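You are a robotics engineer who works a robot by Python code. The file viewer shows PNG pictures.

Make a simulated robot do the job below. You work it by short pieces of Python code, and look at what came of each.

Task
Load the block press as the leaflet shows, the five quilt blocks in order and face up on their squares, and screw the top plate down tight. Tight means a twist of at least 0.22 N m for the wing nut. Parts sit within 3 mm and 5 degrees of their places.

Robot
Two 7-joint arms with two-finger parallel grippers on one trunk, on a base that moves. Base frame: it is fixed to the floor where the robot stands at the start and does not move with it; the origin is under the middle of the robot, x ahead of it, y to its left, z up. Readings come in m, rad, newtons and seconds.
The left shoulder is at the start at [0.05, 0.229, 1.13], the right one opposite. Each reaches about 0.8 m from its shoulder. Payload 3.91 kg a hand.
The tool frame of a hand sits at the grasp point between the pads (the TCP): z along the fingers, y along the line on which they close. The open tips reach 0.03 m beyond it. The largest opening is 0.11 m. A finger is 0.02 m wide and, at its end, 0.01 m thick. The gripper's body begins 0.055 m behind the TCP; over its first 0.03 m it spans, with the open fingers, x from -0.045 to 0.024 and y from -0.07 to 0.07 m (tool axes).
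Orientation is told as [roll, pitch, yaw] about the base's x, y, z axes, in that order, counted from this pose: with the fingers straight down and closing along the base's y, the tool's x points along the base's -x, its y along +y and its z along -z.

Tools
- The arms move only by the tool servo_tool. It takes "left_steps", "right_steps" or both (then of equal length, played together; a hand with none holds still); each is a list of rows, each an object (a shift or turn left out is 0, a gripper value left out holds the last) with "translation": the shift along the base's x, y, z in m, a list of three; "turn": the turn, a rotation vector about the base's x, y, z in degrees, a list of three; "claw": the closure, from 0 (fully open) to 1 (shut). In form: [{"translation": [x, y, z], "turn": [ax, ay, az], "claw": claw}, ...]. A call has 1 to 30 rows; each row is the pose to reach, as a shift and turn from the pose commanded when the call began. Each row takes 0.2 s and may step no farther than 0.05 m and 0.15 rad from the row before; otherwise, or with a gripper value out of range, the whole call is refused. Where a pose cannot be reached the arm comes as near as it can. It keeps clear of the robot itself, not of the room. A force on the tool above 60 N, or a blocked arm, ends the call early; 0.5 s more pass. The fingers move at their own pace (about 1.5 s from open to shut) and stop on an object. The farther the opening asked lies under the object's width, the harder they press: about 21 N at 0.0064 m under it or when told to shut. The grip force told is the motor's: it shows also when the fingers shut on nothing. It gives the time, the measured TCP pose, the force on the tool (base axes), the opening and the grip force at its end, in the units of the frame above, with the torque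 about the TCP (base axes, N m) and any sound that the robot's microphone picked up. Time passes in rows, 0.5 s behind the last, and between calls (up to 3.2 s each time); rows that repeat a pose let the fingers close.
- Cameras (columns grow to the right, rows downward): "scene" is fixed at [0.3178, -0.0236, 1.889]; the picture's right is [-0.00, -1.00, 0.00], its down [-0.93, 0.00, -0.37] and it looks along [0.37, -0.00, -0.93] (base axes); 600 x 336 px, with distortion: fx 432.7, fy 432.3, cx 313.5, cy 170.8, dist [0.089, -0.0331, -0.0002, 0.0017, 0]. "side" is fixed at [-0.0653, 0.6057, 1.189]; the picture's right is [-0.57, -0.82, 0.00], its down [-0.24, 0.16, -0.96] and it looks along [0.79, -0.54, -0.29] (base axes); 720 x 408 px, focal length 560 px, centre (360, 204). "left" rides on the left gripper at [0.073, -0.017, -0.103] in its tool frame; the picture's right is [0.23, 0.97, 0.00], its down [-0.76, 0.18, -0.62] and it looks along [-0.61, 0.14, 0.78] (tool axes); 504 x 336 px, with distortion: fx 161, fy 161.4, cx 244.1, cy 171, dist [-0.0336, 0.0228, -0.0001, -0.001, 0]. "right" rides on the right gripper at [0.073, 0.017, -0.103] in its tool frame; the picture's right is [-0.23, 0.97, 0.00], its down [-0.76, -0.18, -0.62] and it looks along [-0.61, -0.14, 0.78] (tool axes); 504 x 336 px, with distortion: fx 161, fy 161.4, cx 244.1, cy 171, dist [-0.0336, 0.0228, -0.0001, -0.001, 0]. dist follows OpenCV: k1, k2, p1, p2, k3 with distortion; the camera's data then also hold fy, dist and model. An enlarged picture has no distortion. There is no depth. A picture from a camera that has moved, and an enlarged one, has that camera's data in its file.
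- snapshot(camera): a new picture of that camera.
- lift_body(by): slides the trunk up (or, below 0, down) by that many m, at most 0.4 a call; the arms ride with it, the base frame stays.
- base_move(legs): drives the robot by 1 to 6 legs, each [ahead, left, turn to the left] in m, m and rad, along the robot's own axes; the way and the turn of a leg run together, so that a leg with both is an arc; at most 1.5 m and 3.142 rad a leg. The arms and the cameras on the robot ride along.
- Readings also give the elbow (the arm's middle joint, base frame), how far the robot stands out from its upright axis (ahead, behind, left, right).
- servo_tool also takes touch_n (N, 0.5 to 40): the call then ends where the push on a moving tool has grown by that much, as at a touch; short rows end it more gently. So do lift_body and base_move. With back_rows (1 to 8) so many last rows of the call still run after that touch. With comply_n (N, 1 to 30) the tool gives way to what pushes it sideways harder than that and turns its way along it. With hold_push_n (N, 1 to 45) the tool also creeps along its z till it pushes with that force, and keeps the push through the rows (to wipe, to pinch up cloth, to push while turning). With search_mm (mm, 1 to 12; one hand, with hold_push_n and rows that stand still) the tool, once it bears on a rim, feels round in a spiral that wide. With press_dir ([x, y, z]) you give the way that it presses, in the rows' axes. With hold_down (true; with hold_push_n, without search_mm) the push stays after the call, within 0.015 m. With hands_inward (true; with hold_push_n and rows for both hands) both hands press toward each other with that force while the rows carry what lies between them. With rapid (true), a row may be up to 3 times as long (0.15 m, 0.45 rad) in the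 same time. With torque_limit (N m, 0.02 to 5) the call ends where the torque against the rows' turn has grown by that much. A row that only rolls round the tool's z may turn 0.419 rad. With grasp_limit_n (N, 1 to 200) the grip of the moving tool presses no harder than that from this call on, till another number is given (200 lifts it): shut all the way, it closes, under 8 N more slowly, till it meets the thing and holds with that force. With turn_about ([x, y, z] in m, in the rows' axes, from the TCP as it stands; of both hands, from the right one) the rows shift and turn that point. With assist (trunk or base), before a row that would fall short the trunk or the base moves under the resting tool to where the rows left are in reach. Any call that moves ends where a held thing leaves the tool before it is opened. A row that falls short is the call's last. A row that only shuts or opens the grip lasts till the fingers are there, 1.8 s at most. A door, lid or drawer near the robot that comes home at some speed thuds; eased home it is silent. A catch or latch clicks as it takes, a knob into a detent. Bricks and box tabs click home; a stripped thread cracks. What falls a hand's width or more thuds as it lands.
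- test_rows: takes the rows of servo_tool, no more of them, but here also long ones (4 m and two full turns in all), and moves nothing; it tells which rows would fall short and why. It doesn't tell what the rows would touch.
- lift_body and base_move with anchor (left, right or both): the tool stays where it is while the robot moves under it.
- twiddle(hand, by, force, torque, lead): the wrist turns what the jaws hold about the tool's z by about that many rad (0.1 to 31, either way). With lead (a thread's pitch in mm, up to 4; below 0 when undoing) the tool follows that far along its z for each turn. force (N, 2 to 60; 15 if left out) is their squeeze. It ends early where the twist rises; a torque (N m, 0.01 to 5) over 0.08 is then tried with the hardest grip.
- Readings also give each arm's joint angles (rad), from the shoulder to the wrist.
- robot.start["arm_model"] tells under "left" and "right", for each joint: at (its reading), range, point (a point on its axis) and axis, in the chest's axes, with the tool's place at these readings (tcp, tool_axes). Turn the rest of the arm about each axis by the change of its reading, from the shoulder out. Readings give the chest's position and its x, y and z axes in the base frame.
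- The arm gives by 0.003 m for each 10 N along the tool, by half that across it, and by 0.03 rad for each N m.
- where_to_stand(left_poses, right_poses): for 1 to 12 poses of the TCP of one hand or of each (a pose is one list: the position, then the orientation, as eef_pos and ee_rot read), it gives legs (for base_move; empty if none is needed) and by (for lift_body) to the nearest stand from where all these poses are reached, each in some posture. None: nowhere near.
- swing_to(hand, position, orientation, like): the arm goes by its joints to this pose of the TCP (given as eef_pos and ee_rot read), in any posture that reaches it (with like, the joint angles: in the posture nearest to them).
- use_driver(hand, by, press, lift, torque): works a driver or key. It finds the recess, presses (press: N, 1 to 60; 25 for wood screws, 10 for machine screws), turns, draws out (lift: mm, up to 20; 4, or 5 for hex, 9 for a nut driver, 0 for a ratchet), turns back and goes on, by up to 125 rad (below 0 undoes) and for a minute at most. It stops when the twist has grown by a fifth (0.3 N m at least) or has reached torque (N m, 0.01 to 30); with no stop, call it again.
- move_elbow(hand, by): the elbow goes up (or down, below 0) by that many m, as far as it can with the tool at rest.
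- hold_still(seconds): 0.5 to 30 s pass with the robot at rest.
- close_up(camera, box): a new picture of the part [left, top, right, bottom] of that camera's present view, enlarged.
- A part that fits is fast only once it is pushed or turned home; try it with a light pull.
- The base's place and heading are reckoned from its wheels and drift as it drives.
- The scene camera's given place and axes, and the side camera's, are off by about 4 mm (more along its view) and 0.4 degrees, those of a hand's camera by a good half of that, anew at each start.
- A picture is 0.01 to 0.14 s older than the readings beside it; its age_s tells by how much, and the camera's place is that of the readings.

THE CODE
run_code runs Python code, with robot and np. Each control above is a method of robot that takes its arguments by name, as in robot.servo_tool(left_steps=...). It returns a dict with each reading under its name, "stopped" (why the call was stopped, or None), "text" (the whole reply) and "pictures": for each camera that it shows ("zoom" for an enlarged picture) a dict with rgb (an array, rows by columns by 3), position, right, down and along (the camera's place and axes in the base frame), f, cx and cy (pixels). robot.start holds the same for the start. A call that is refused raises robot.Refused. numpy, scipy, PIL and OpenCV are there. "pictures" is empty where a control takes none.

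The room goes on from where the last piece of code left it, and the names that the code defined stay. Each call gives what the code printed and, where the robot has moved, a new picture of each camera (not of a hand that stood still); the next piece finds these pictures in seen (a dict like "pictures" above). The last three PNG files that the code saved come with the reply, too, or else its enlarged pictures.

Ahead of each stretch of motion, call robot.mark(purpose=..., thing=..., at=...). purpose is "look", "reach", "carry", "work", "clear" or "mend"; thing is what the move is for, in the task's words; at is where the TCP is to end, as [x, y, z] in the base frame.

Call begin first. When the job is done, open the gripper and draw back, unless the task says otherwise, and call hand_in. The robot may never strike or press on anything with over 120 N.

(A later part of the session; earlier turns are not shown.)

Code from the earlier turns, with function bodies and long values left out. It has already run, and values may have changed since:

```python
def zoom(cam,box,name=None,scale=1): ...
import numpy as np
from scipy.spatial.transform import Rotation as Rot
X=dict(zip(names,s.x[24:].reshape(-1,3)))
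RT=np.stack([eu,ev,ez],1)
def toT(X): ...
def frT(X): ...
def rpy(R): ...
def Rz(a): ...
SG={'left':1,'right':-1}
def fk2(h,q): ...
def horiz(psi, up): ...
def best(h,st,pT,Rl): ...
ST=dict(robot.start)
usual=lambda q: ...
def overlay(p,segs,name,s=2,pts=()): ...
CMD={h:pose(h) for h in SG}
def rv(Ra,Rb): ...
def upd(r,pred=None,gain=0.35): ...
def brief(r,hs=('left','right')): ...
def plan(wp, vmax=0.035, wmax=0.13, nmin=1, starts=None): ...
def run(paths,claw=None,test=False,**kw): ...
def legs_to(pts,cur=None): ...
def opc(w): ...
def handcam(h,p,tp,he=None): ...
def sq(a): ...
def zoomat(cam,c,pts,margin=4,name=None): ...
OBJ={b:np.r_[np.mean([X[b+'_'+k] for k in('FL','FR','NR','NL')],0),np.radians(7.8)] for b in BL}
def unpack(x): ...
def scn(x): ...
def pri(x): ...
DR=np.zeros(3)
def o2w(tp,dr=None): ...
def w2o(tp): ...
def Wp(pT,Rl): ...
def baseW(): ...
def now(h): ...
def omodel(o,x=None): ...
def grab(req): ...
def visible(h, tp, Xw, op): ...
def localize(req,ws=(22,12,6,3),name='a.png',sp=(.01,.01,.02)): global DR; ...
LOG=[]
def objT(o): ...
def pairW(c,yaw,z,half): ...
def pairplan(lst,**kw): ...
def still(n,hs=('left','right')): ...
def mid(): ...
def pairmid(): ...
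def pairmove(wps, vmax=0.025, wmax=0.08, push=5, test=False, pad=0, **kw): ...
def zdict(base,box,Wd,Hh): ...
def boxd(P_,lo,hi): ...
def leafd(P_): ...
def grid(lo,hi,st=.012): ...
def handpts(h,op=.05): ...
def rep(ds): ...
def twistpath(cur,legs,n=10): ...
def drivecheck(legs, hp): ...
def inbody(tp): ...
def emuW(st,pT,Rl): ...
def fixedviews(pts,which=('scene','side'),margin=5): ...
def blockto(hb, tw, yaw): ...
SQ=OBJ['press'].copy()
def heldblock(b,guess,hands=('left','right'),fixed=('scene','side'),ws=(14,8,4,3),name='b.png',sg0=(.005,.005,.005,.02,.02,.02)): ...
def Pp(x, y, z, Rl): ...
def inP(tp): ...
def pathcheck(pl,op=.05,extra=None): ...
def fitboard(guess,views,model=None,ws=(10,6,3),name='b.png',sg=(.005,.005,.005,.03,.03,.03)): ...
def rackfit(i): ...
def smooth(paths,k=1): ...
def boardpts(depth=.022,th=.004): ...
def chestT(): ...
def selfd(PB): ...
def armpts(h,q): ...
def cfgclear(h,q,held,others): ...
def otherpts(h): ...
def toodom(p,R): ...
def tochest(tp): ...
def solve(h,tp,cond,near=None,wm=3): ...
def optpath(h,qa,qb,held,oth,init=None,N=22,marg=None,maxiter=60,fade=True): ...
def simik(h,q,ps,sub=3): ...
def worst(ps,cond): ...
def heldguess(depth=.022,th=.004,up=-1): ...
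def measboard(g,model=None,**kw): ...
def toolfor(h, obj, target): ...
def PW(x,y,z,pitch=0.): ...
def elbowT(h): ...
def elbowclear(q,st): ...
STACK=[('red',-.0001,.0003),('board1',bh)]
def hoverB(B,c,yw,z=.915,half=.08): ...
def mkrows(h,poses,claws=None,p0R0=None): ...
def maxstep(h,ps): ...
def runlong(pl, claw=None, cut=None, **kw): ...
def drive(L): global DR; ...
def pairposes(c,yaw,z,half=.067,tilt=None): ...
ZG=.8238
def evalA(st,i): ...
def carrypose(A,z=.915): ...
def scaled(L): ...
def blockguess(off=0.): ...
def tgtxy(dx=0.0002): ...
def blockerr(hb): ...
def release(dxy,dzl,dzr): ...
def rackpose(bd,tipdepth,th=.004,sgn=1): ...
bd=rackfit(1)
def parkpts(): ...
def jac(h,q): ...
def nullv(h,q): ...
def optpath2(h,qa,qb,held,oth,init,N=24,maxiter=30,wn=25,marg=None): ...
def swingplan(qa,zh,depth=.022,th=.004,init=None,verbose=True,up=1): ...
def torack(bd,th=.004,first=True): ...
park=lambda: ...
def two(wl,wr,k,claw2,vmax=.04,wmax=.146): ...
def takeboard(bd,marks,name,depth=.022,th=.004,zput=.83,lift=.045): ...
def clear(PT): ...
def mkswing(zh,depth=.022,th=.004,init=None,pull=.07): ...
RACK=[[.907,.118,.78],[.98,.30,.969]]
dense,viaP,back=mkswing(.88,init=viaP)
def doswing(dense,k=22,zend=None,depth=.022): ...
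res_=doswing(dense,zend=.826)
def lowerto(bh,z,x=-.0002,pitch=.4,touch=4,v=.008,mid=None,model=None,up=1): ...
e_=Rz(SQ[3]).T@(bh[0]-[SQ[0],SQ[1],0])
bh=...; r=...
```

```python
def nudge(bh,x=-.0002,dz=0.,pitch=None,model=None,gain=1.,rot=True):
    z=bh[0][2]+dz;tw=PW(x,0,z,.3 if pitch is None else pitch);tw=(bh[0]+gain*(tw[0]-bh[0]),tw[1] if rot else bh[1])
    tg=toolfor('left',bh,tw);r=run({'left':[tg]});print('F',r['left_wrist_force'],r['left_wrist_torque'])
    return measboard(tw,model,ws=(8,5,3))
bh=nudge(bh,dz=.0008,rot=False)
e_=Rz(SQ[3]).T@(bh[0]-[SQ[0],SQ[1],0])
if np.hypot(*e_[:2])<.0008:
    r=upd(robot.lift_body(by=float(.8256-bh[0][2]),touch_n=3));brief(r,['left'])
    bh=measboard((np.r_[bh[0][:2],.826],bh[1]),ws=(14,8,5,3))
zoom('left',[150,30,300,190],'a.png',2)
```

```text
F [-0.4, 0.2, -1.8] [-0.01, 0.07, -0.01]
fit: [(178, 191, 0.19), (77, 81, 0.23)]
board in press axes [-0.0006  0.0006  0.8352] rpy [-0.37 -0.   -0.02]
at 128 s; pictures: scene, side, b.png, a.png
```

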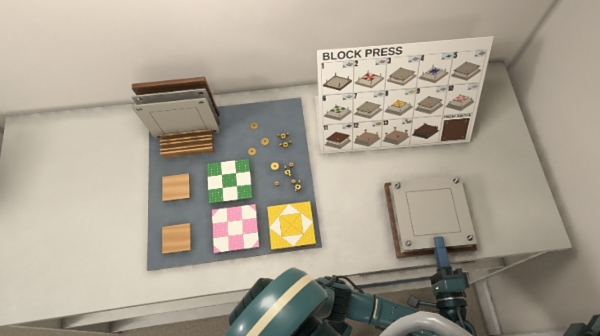

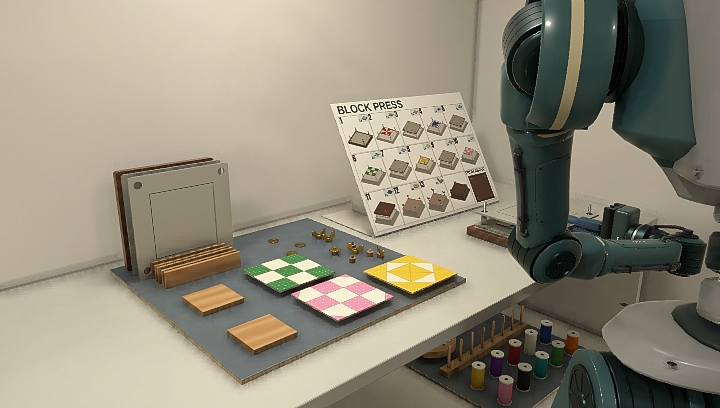

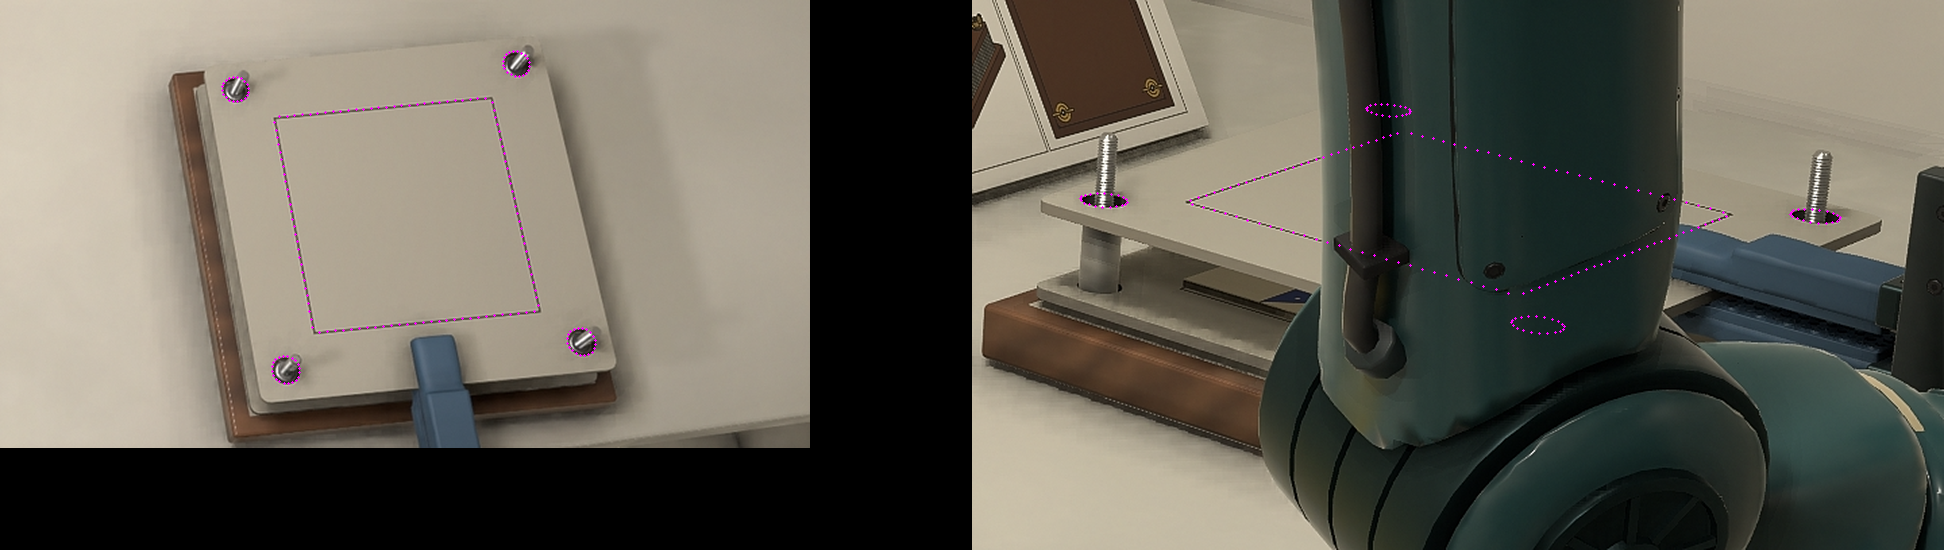

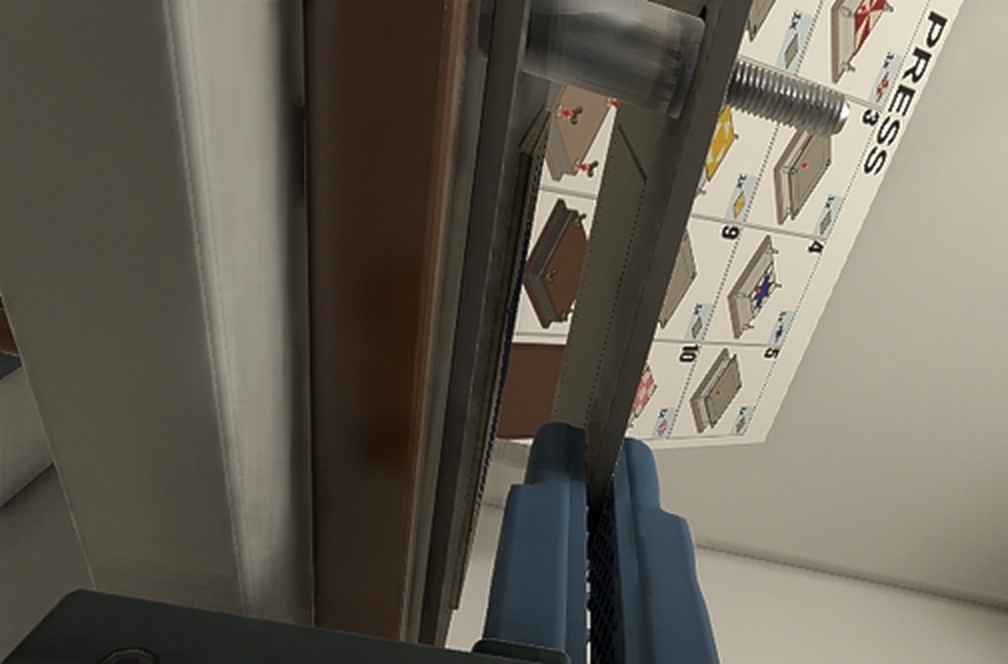

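```python
r=upd(robot.lift_body(by=float(.8256-bh[0][2]),touch_n=4));brief(r,['left'])
bh=measboard((np.r_[bh[0][:2],.826],bh[1]),ws=(14,8,5,3))
zoom('left',[150,30,300,190],'a.png',2)
```

```text
t 129.3 stopped: None | base [0.1756, -0.0848, -0.743] chest z 1.1624
  left T [ 0.491  -0.4023  0.8233] rot [1.578, -0.008, -1.48] F [0.3, -0.7, -0.5] Tq [0.0, 0.06, -0.07] op 0.0034 20.9 q [0.354, -0.089, -1.124, 1.203, -1.251, -1.901, 0.141]
fit: [(171, 188, 0.19), (69, 77, 0.13)]
board in press axes [-0.0002  0.0006  0.8253] rpy [-0.25 -0.06  0.01]
at 129 s; pictures: scene, right, left, side, b.png, a.png
```

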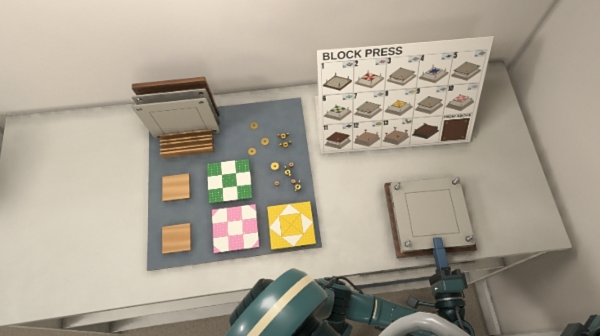

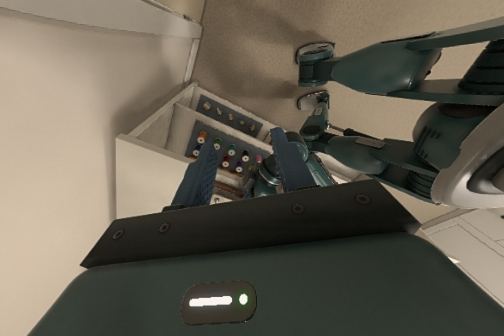

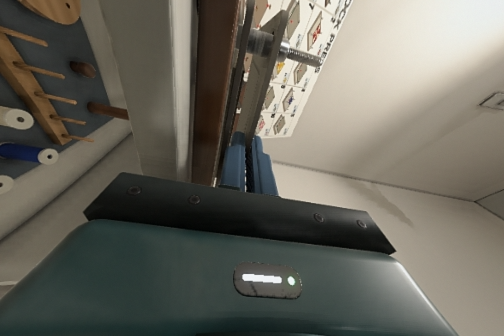

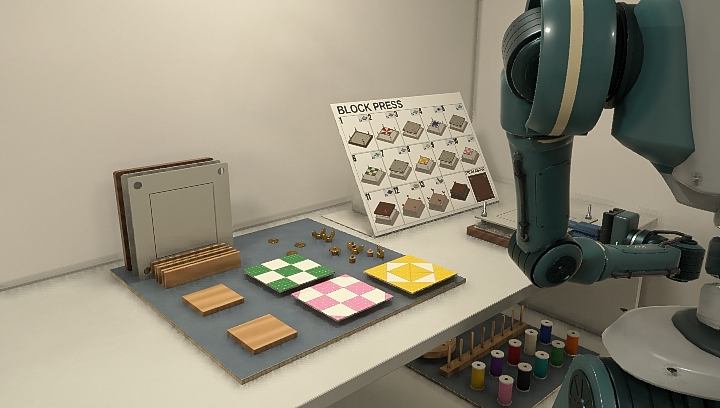

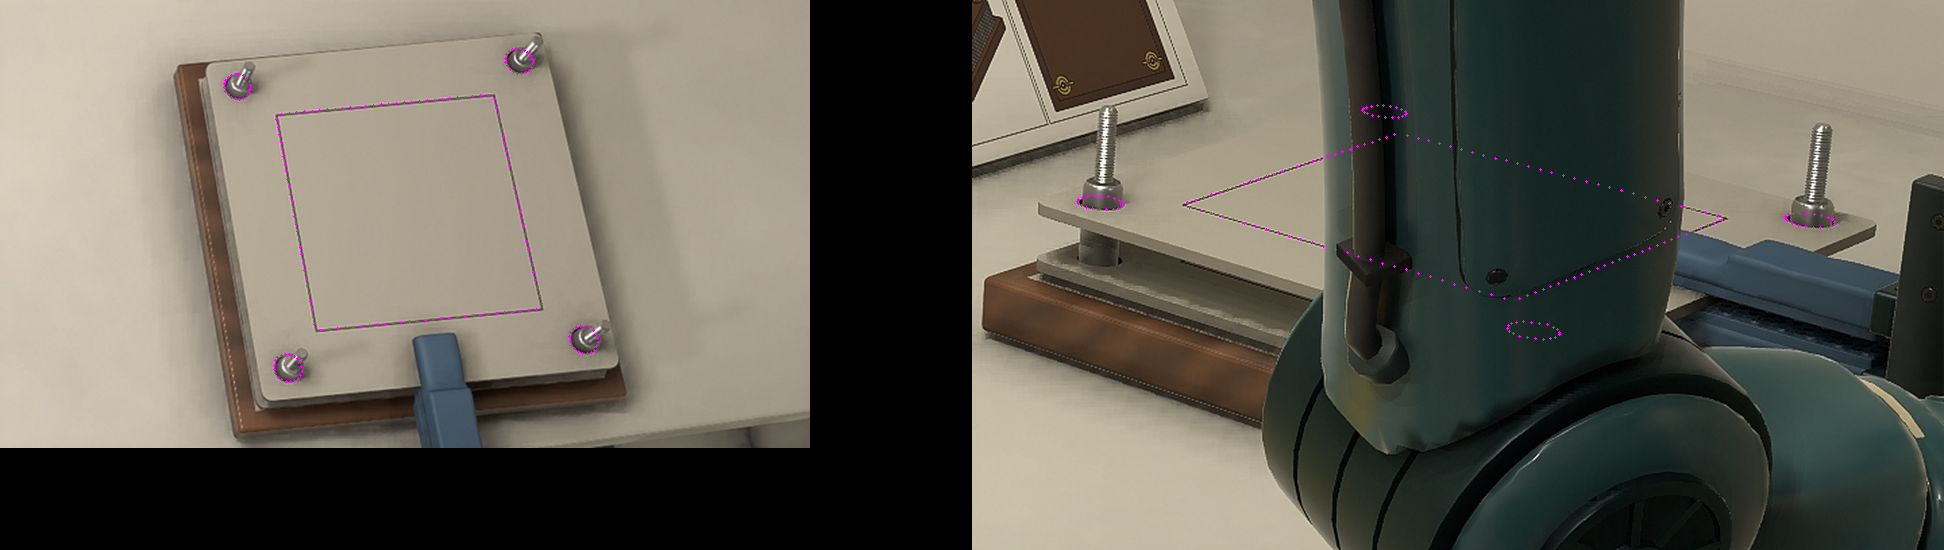

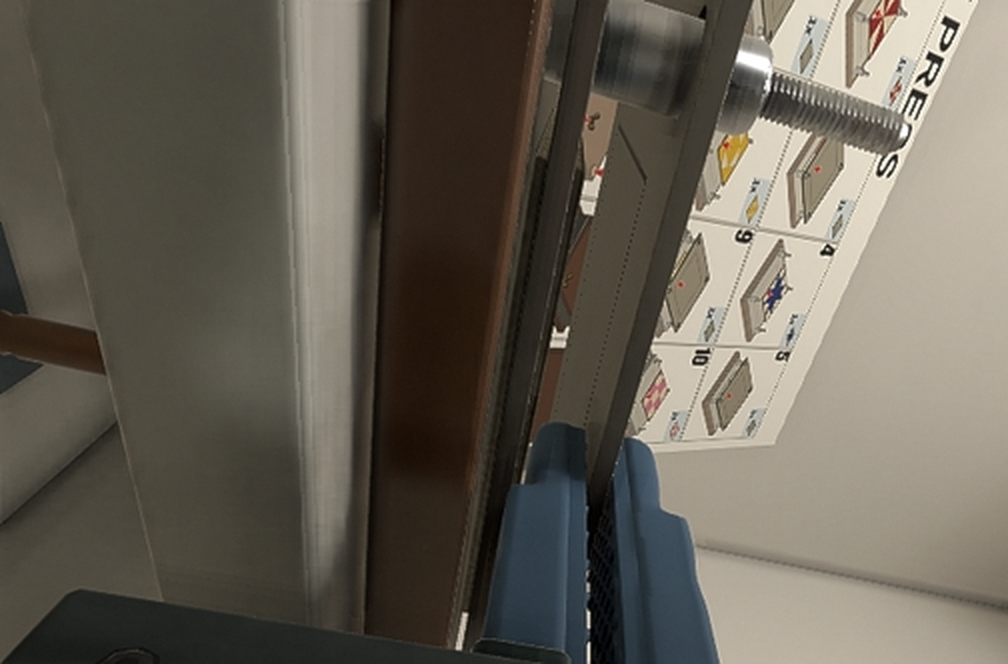

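```python
def letgo(name,zexp,th=.004,model=None,extra=.005,dist=(.003,.008,.014,.020,.027,.034,.04)):
    ex=Rz(SQ[3]-DR[2])@[1,0,0];t,R=CMD['left']
    robot.mark(purpose='clear',thing=name,at=list(map(float,t-dist[-1]*ex)))
    pl={'left':[(t-d*ex,R) for d in dist]};rt=run(pl,test=True);assert 'every row' in rt['text']
    r=run({'left':[CMD['left']]},claw={'left':opc(th+extra)});brief(r,['left'])
    t,R=CMD['left'];r=run({'left':[(t-d*ex,R) for d in dist]});brief(r,['left'])
    return measboard(PW(0,0,zexp),model,ws=(10,5,3))
bh=letgo('second board',.8137)
zoom('left',[170,40,290,170],'a.png',2)
```

```text
test: left hand would fall short: row 5, 6, 7 (row 5: the arm would meet the robot's body; short by 0.004 m and 0.0 rad; the last pose is in reach with the trunk moved by -0.25 m; with assist the robot looks for a place from which the rows are in reach)
Traceback (most recent call last):
  File "code75", line 9, in <module>
    bh=letgo('second board',.8137)
  File "code75", line 5, in letgo
    pl={'left':[(t-d*ex,R) for d in dist]};rt=run(pl,test=True);assert 'every row' in rt['text']
                                                                       ^^^^^^^^^^^^^^^^^^^^^^^^^
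AssertionError
at 129 s; pictures: scene, side
```

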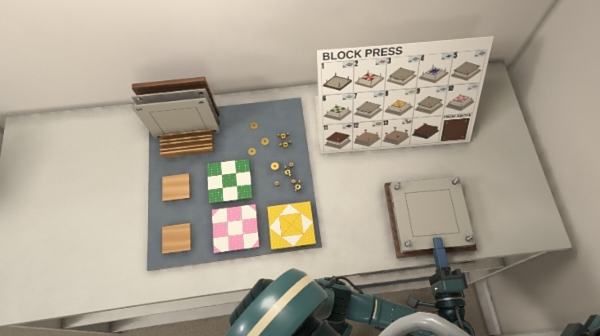

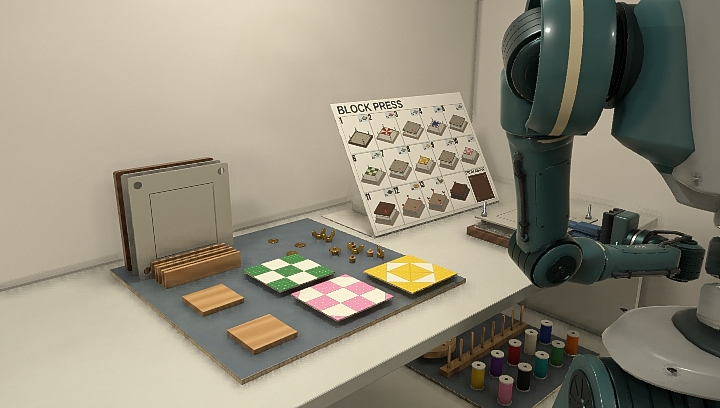

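```python
def letgo(name,zexp,th=.004,model=None,extra=.005,dist=(.003,.008,.014,.020,.027,.034,.04),yaw=-12,side=0.):
    ex=Rz(SQ[3]-DR[2])@[1,0,0];ey=Rz(SQ[3]-DR[2])@[0,1,0];t,R=CMD['left']
    mk=lambda t,R:{'left':[(t-d*ex+side*d/dist[-1]*ey,Rz(np.radians(yaw)*d/dist[-1])@R) for d in dist]}
    rt=run(mk(t,R),test=True);assert 'every row' in rt['text']
    robot.mark(purpose='clear',thing=name,at=list(map(float,t-dist[-1]*ex)))
    r=run({'left':[CMD['left']]},claw={'left':opc(th+extra)});brief(r,['left'])
    r=run(mk(*CMD['left']));brief(r,['left'])
    return measboard(PW(0,0,zexp),model,ws=(10,5,3))
bh=letgo('second board',.8137)
zoom('left',[170,40,290,170],'a.png',2)
```

```text
test: every row is in reach
t 130.5 stopped: None | base [0.1756, -0.0848, -0.743] chest z 1.1624
  left T [ 0.4891 -0.4027  0.822 ] rot [1.578, -0.008, -1.48] F [-0.8, -0.4, 0.1] Tq [-0.02, -0.01, 0.0] op 0.0092 0.1 q [0.353, -0.089, -1.124, 1.203, -1.251, -1.901, 0.141]
   ["left joints allow a turn about the tool's z of: [3.142, 0.0]"]
t 132.4 stopped: None | base [0.1756, -0.0848, -0.743] chest z 1.1614
  left T [ 0.4501 -0.401   0.8231] rot [1.573, -0.009, -1.689] F [-0.1, 0.2, -0.1] Tq [-0.01, 0.04, 0.03] op 0.0091 0.0 q [0.295, -0.024, -1.239, 1.365, -1.279, -1.827, 0.091]
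   ["left joints allow a turn about the tool's z of: [3.142, -0.175]"]
fit: [(170, 189, 0.18), (63, 68, 0.12)]
board in press axes [-0.0008 -0.0001  0.8135] rpy [ 0.22  0.25 -0.  ]
at 132 s; pictures: scene, left, side, b.png, a.png
```

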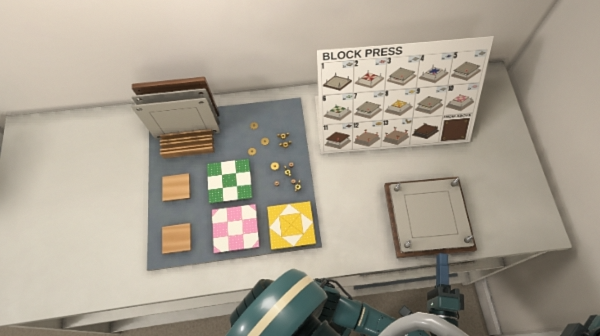

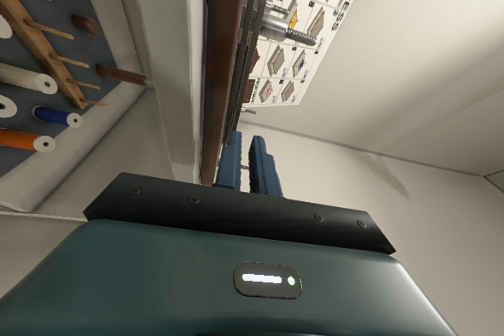

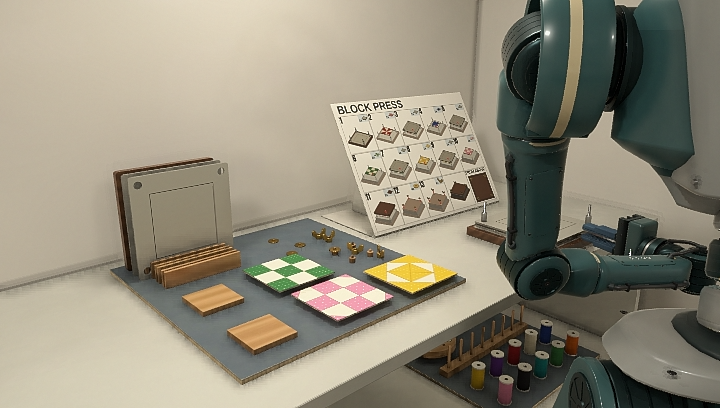

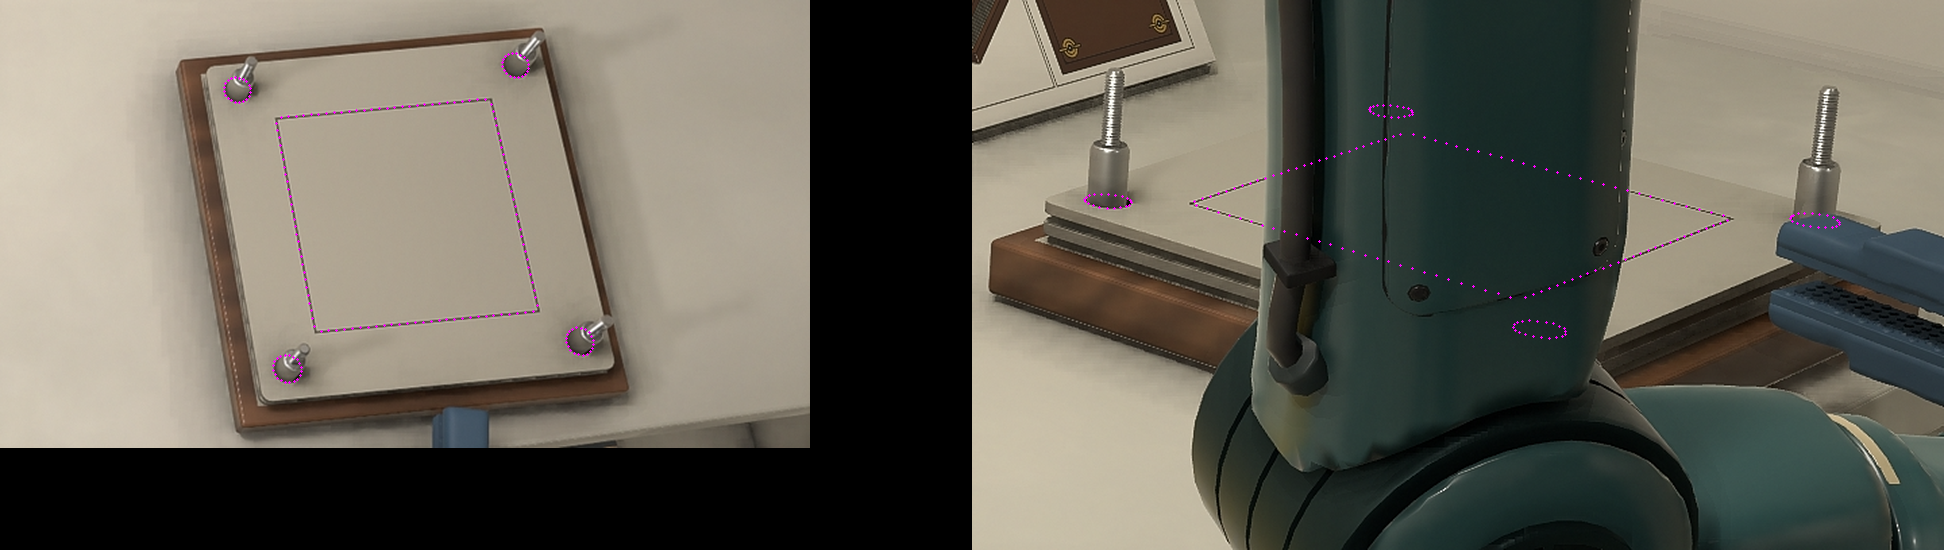

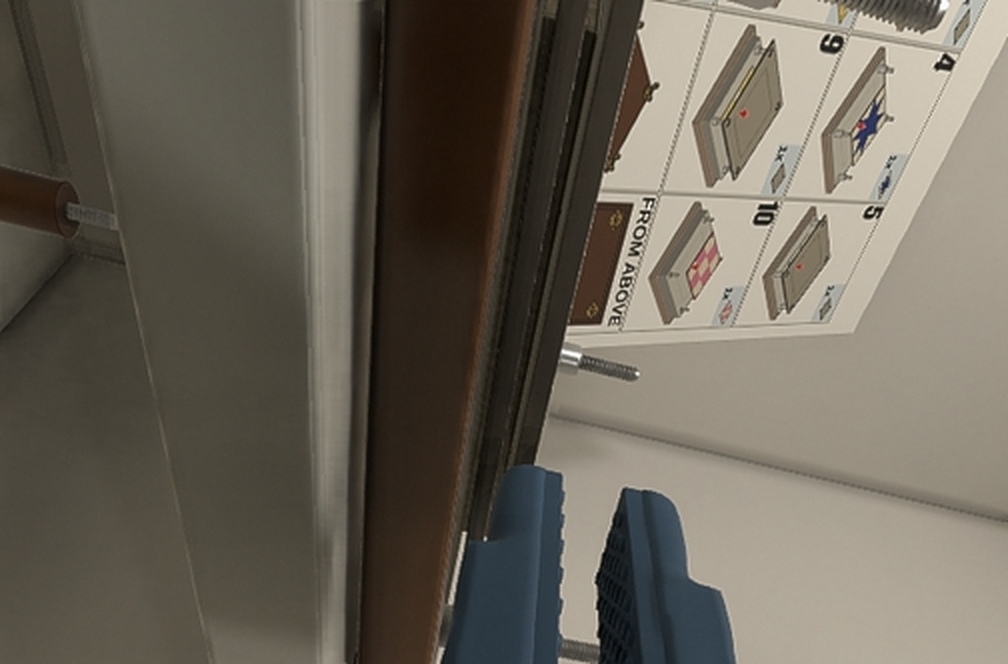

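```python
def Wpt(x,y,z): return Rz(SQ[3])@[x,y,0]+[SQ[0],SQ[1],z]
def gapview(zb,name='a.png'):
    p,tp=now('left');cam=handcam('left',p,o2w(tp))
    z=zoomat('left',cam,[Wpt(-.057,.057,zb),Wpt(.057,.057,zb),Wpt(-.075,.075,.85),Wpt(-.057,.03,zb-.01)],3);c=handcam('left',z,o2w(tp))
    segs=[[Wpt(x,y,zb-.003),Wpt(x,y,zb)] for x,y in sq(.057)]+[[Wpt(-.075,.075,.831),Wpt(-.075,.075,.8556)]]+[[Wpt(x,y,zb-.010),Wpt(x,y,zb-.007)] for x,y in sq(.057)]
    z2=dict(z);z2['rgb']=np.clip(255*(z['rgb']/255.)**.55,0,255).astype(np.uint8);overlay(z2,segs,name,3)
gapview(.8096)
```

```text
at 132 s; pictures: a.png
```

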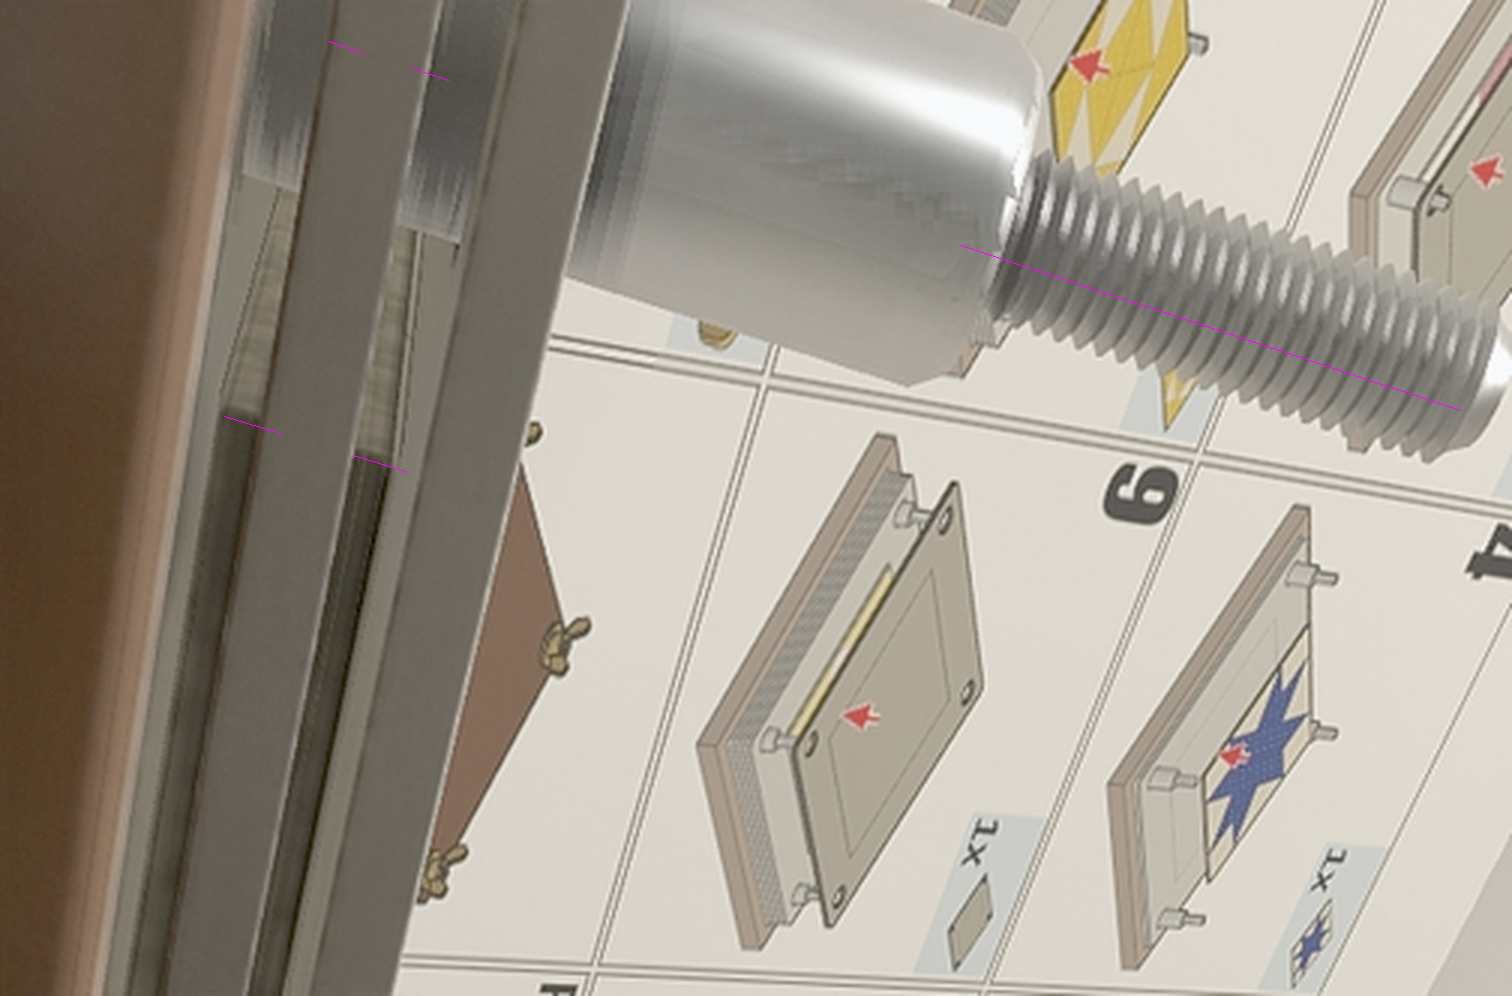

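```python
STACK.append(('board2',bh));OBJ['board']=np.r_[bh[0],Rot.from_matrix(bh[1]).as_euler('xyz')[2]]
def returnplan(hl,init=None,near=(1.2,.7,-1.15,1.6,1.3,-1.7,-.8)):
    q0=np.array(ST['left_joint angles']);qb=solve('left',hl,usual,near=np.array(near),wm=0)[:7]
    heldE=handpts('left',.03)[::4];oth=otherpts('right')
    if init is None: init=[[.55,.1,-1.15,1.6,-1.0,-1.6,0],[.8,.45,-1.1,1.9,-.2,-1.3,-.2],[1.0,.7,-1.1,1.8,.7,-1.4,-.5]]
    via,spl=optpath2('left',q0,qb,heldE,oth,init,marg=dict(rack=.05,leaf=.06,table=.03,studs=.04,wall=.06,arm=.04,self=.06,other=.06),wn=12)
    dense=[toodom(*fk2('left',spl(s))[:2]) for s in np.linspace(0,1,41)]
    pl=smooth(plan({'left':dense[1:]},vmax=.036,wmax=.14));Qs=simik('left',q0,pl['left'],2);c_,Bm=chestT()
    for i in range(0,len(Qs),3):
        q=Qs[i];tp=o2w(pl['left'][i]);print(toT(tp[0]).round(2),toT(tp[1][:,2]).round(2),q.round(2),(Bm@fk2('left',q)[2]+c_).round(2),{k:round(float(v),3) for k,v in cfgclear('left',q,heldE,oth).items() if k in('table','studs','arm','other','leaf')})
    print(len(Qs),Qs[-1].round(2));return pl,via
c,yw=objT('grn');gc=c[:2]+[-.014,0]
B=(0.195,0.04,0,1.16)
for h,s in zip(SG,pairposes(gc,yw,ZG,.07)): print(best(h,B,*s).round(2))
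hl,hr=hoverB(B,gc+[-.04,0],yw,.93)
pl,viaR=returnplan(hl);run(pl,test=True)
```

```text
[ 1.4   0.39 -1.78  1.18  1.54 -1.25 -0.76  0.76]
[ 1.28  0.05 -1.57  0.92  1.36 -1.38 -0.69  0.45]
cost 8.652867601413218
[ 0.45 -0.41  0.83] [ 0.96 -0.28 -0.01] [ 0.31 -0.03 -1.24  1.37 -1.27 -1.8   0.09] [ 0.42 -0.09  0.87] {'leaf': 0.316, 'table': -0.011, 'studs': 0.053, 'arm': 0.041, 'other': 0.146}
[ 0.44 -0.46  0.86] [ 0.84 -0.54 -0.09] [ 0.37  0.   -1.25  1.52 -1.13 -1.57  0.05] [ 0.44 -0.1   0.87] {'leaf': 0.338, 'table': 0.025, 'studs': 0.043, 'arm': 0.039, 'other': 0.101}
[ 0.47 -0.51  0.9 ] [ 0.57 -0.79 -0.22] [ 0.48  0.17 -1.13  1.77 -0.71 -1.21 -0.08] [ 0.5  -0.09  0.89] {'leaf': 0.323, 'table': 0.039, 'studs': 0.046, 'arm': 0.043, 'other': 0.111}
[ 0.54 -0.5   0.92] [ 0.31 -0.8  -0.52] [ 0.68  0.42 -0.98  1.88  0.1  -1.12 -0.4 ] [ 0.58 -0.07  0.94] {'leaf': 0.255, 'table': 0.08, 'studs': 0.042, 'arm': 0.08, 'other': 0.165}
[ 0.57 -0.47  0.91] [ 0.14 -0.57 -0.81] [ 0.84  0.5  -0.93  1.78  0.67 -1.33 -0.63] [ 0.62 -0.08  0.98] {'leaf': 0.222, 'table': 0.066, 'studs': 0.044, 'arm': 0.12, 'other': 0.207}
[ 0.6  -0.43  0.91] [ 0.04 -0.21 -0.98] [ 0.99  0.47 -0.93  1.6   0.96 -1.7  -0.72] [ 0.63 -0.11  1.01] {'leaf': 0.204, 'table': 0.072, 'studs': 0.054, 'arm': 0.152, 'other': 0.232}
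[ 0.6  -0.41  0.93] [-0.01 -0.01 -1.  ] [ 1.06  0.44 -0.93  1.51  1.07 -1.89 -0.74] [ 0.63 -0.12  1.03] {'leaf': 0.205, 'table': 0.089, 'studs': 0.075, 'arm': 0.169, 'other': 0.241}
19 [ 1.06  0.44 -0.93  1.51  1.07 -1.89 -0.74]
test: every row is in reach
at 132 s; pictures: scene, side
```

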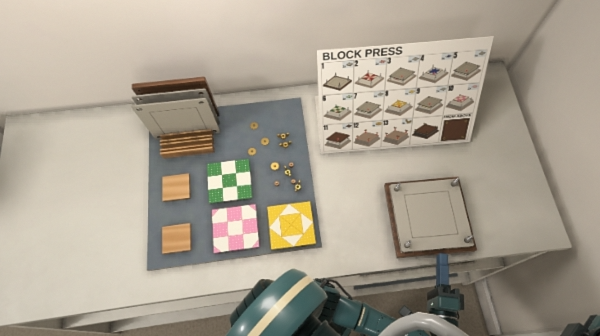

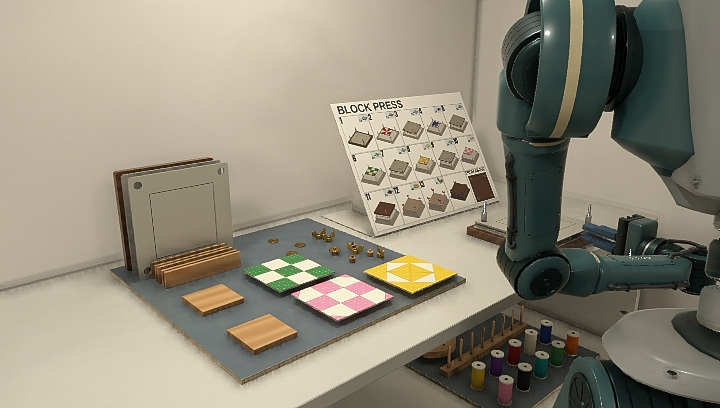

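```python
pathcheck(pl,.03)
def minclear(pl,op=.03): return min(min(clear(toT(handpts('left',op)@o2w(tp)[1].T+o2w(tp)[0])).values()) for tp in pl['left'])
assert minclear(pl)>.012
robot.mark(purpose='reach',thing='green nine-patch quilt block',at=list(map(float,frT([gc[0],gc[1]+.067,ZG]))))
r=run(pl,claw={'left':[None]*7+[opc(.05)]*(len(pl['left'])-7)});brief(r,['left']);assert not r['stopped']
def drivecheck(legs,hp):
    ds=[];kn=[];kx=.205-.68*(ST['chest position'][2]-1.13)
    for c in twistpath(baseW(),legs):
        Bm=Rz(np.radians(c[2]));PT=np.concatenate([handpts(h)@R.T+p for h,(p,R) in hp.items()]+[armpts(h,ST[h+'_joint angles'])+[0,0,ST['chest position'][2]-.06] for h in SG])@Bm.T+[c[0],c[1],0];ds.append(clear(PT));kn.append(.485-c[0]-max((Bm@[kx,y,0])[0] for y in(.195,-.195)))
    rep(ds);print('knee clearance',round(min(kn),3));return min(kn),min(min(d.values()) for d in ds)
L=legs_to([(0.162,-0.035,-22),B],baseW());k_,m_=drivecheck(L,{h:inbody(CMD[h]) for h in SG});assert k_>.035 and m_>.03
def drive(L):
    return upd(robot.base_move(legs=L))
r=drive(L);brief(r);print(baseW())
LOG.append(localize({'left':[['grn'],['pnk']],'right':[['yel'],['pnk','grn']]},ws=(30,16,8,4,3),sp=(.01,.01,.03)))
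```

```text
left {'rack': 0.484, 'leaf': 0.203, 'table': 0.019, 'studs': 0.018, 'wall': 0.232}
t 136.7 stopped: None | base [0.1756, -0.0848, -0.743] chest z 1.1602
  left T [ 0.5963 -0.4082  0.9306] rot [-0.003, -0.011, -2.318] F [-0.2, 0.4, 1.1] Tq [-0.01, 0.0, 0.0] op 0.0495 0.0 q [1.073, 0.452, -0.953, 1.513, 1.089, -1.883, -0.735]
   ["left joints allow a turn about the tool's z of: [2.269, -3.665]"]
{'rack': 0.125, 'leaf': 0.136, 'table': 0.097, 'studs': 0.044, 'wall': 0.173}
knee clearance 0.047
t 139.8 stopped: None | base [0.1764, 0.064, 0.123] chest z 1.1628
  left T [0.6976 0.1801 0.931 ] rot [-0.002, -0.012, -1.453] F [0.1, 0.1, -0.3] Tq [0.01, 0.0, 0.01] op 0.0495 0.1 q [1.072, 0.452, -0.951, 1.513, 1.089, -1.883, -0.735]
  right T [ 0.5653 -0.1586  1.0107] rot [0.003, -0.003, 1.687] F [-0.1, 0.4, -0.3] Tq [-0.01, -0.02, 0.02] op 0.0497 0.1 q [1.806, 0.922, -1.709, 2.103, 1.721, -1.541, -0.394]
[ 0.188   0.0384 -0.5619]
fit: [(51, 51, 0.42), (35, 43, 0.45), (80, 99, 0.65), (7, 14, 0.96)]
drift step mm/mrad [ 0.4  1.3 14.3] hand [array([-0.2, -0.5, -1.2,  0.1, -0.8, -0.3]), array([ 0.2,  0.5, -0.1,  0.2, -0.1,  0.2])] base [0.1886 0.0396 0.2599]
at 140 s; pictures: scene, right, left, side, a.png
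```

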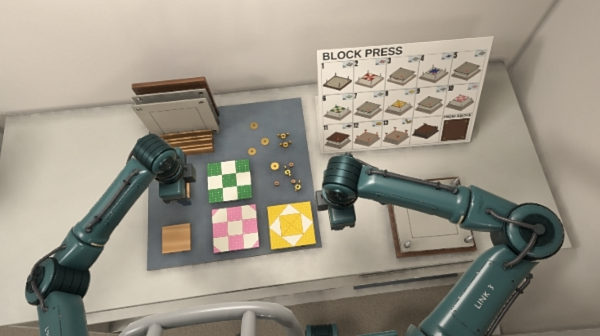

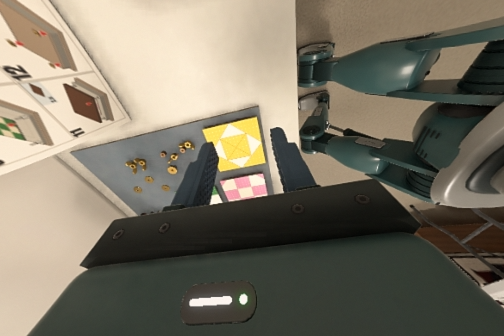

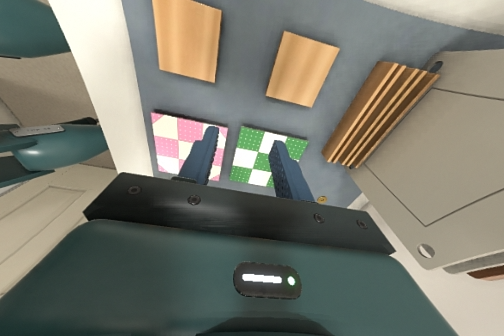

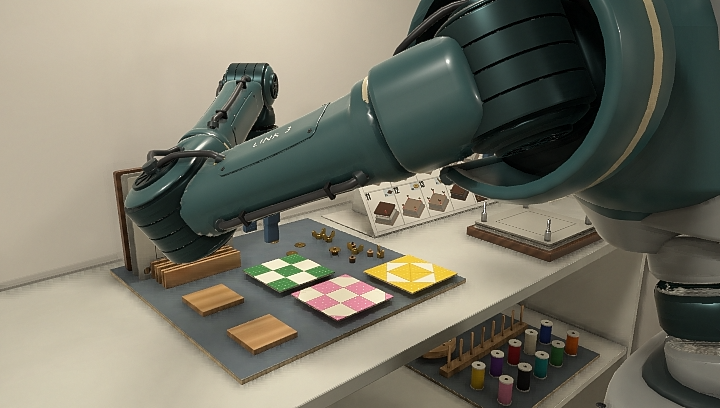

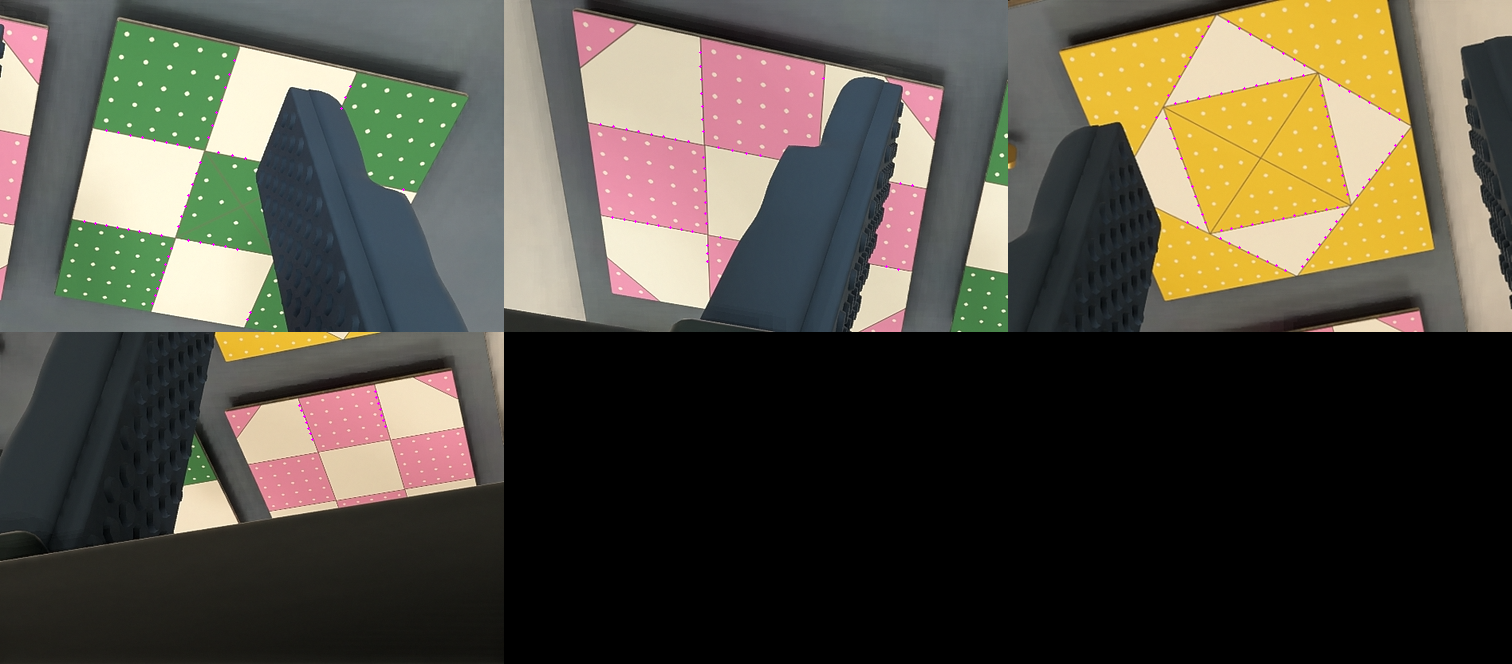

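```python
def approach(b,gc,yw,marks):
    a=pairW(gc,yw,.88,.076);b_=pairW(gc,yw,.843,.073)
    pl=smooth(plan({'left':[a[0],b_[0]],'right':[a[1],b_[1]]},vmax=.03));pathcheck(pl)
    rt=run(pl,test=True);assert 'every row' in rt['text']
    r=run(pl,claw={'left':opc(.05),'right':opc(.05)});brief(r);assert not r['stopped']
    old=dict(CMD);LOG.append(localize(marks,ws=(16,8,4,3),sp=(.001,.001,.002)))
    for h in SG:
        print(h,toT(o2w(CMD[h])[0]),np.degrees(rpy(RT.T@o2w(CMD[h])[1])),'vs wish',(1000*toT(CMD[h][0]-b_[0 if h=='left' else 1][0])).round(1))
        w_=b_[0 if h=='left' else 1];CMD[h]=((CMD[h][0]+w_[0])/2,Rot.from_rotvec(.5*rv(CMD[h][1],w_[1])).as_matrix()@w_[1])
approach('grn',gc,yw,{'right':[['grn'],['pnk']],'left':[['grn']]})
print(c,gc)
zoom('right',[60,0,330,180],'c.png',2)
```

```text
left {'rack': 0.092, 'leaf': 0.293, 'table': 0.01, 'studs': 0.462, 'wall': 0.23}
right {'rack': 0.103, 'leaf': 0.139, 'table': 0.01, 'studs': 0.207, 'wall': 0.23}
test: every row is in reach
t 143.0 stopped: None | base [0.1765, 0.0643, 0.125] chest z 1.1612
  left T [0.7425 0.1681 0.8441] rot [-0.004, -0.01, -1.451] F [-0.8, -0.6, 0.1] Tq [0.02, -0.01, 0.0] op 0.0495 0.1 q [1.063, 0.335, -1.084, 1.171, 1.025, -1.634, -0.881]
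  right T [0.7379 0.0198 0.8424] rot [0.001, -0.017, 1.69] F [-0.2, 0.1, 0.1] Tq [-0.04, 0.03, -0.01] op 0.0497 0.1 q [1.424, 0.068, -1.784, 0.948, 1.592, -1.295, -0.674]
   ["left joints allow a turn about the tool's z of: [2.094, -4.538]", "right joints allow a turn about the tool's z of: [3.665, -2.269]"]
fit: [(23, 29, 0.19), (34, 46, 0.53), (27, 31, 0.19)]
drift step mm/mrad [-0.2  1.4 -1.5] hand [array([ 0. ,  0.4, -0.5,  0.1, -0.6, -1.6]), array([-0. , -0.1,  0.9, -0.2, -0.3, -0.1])] base [0.1888 0.0413 0.2892]
left [0.7454 0.1779 0.8448] [ -0.1422  -0.6034 -90.0707] vs wish [0.7 2.1 1.8]
right [0.7433 0.0309 0.8418] [ 0.0771 -0.8672 89.8748] vs wish [-1.4  1.1 -1.2]
[0.7586 0.1022 0.8001] [0.7446 0.1022]
at 143 s; pictures: scene, right, left, side, a.png, c.png
```

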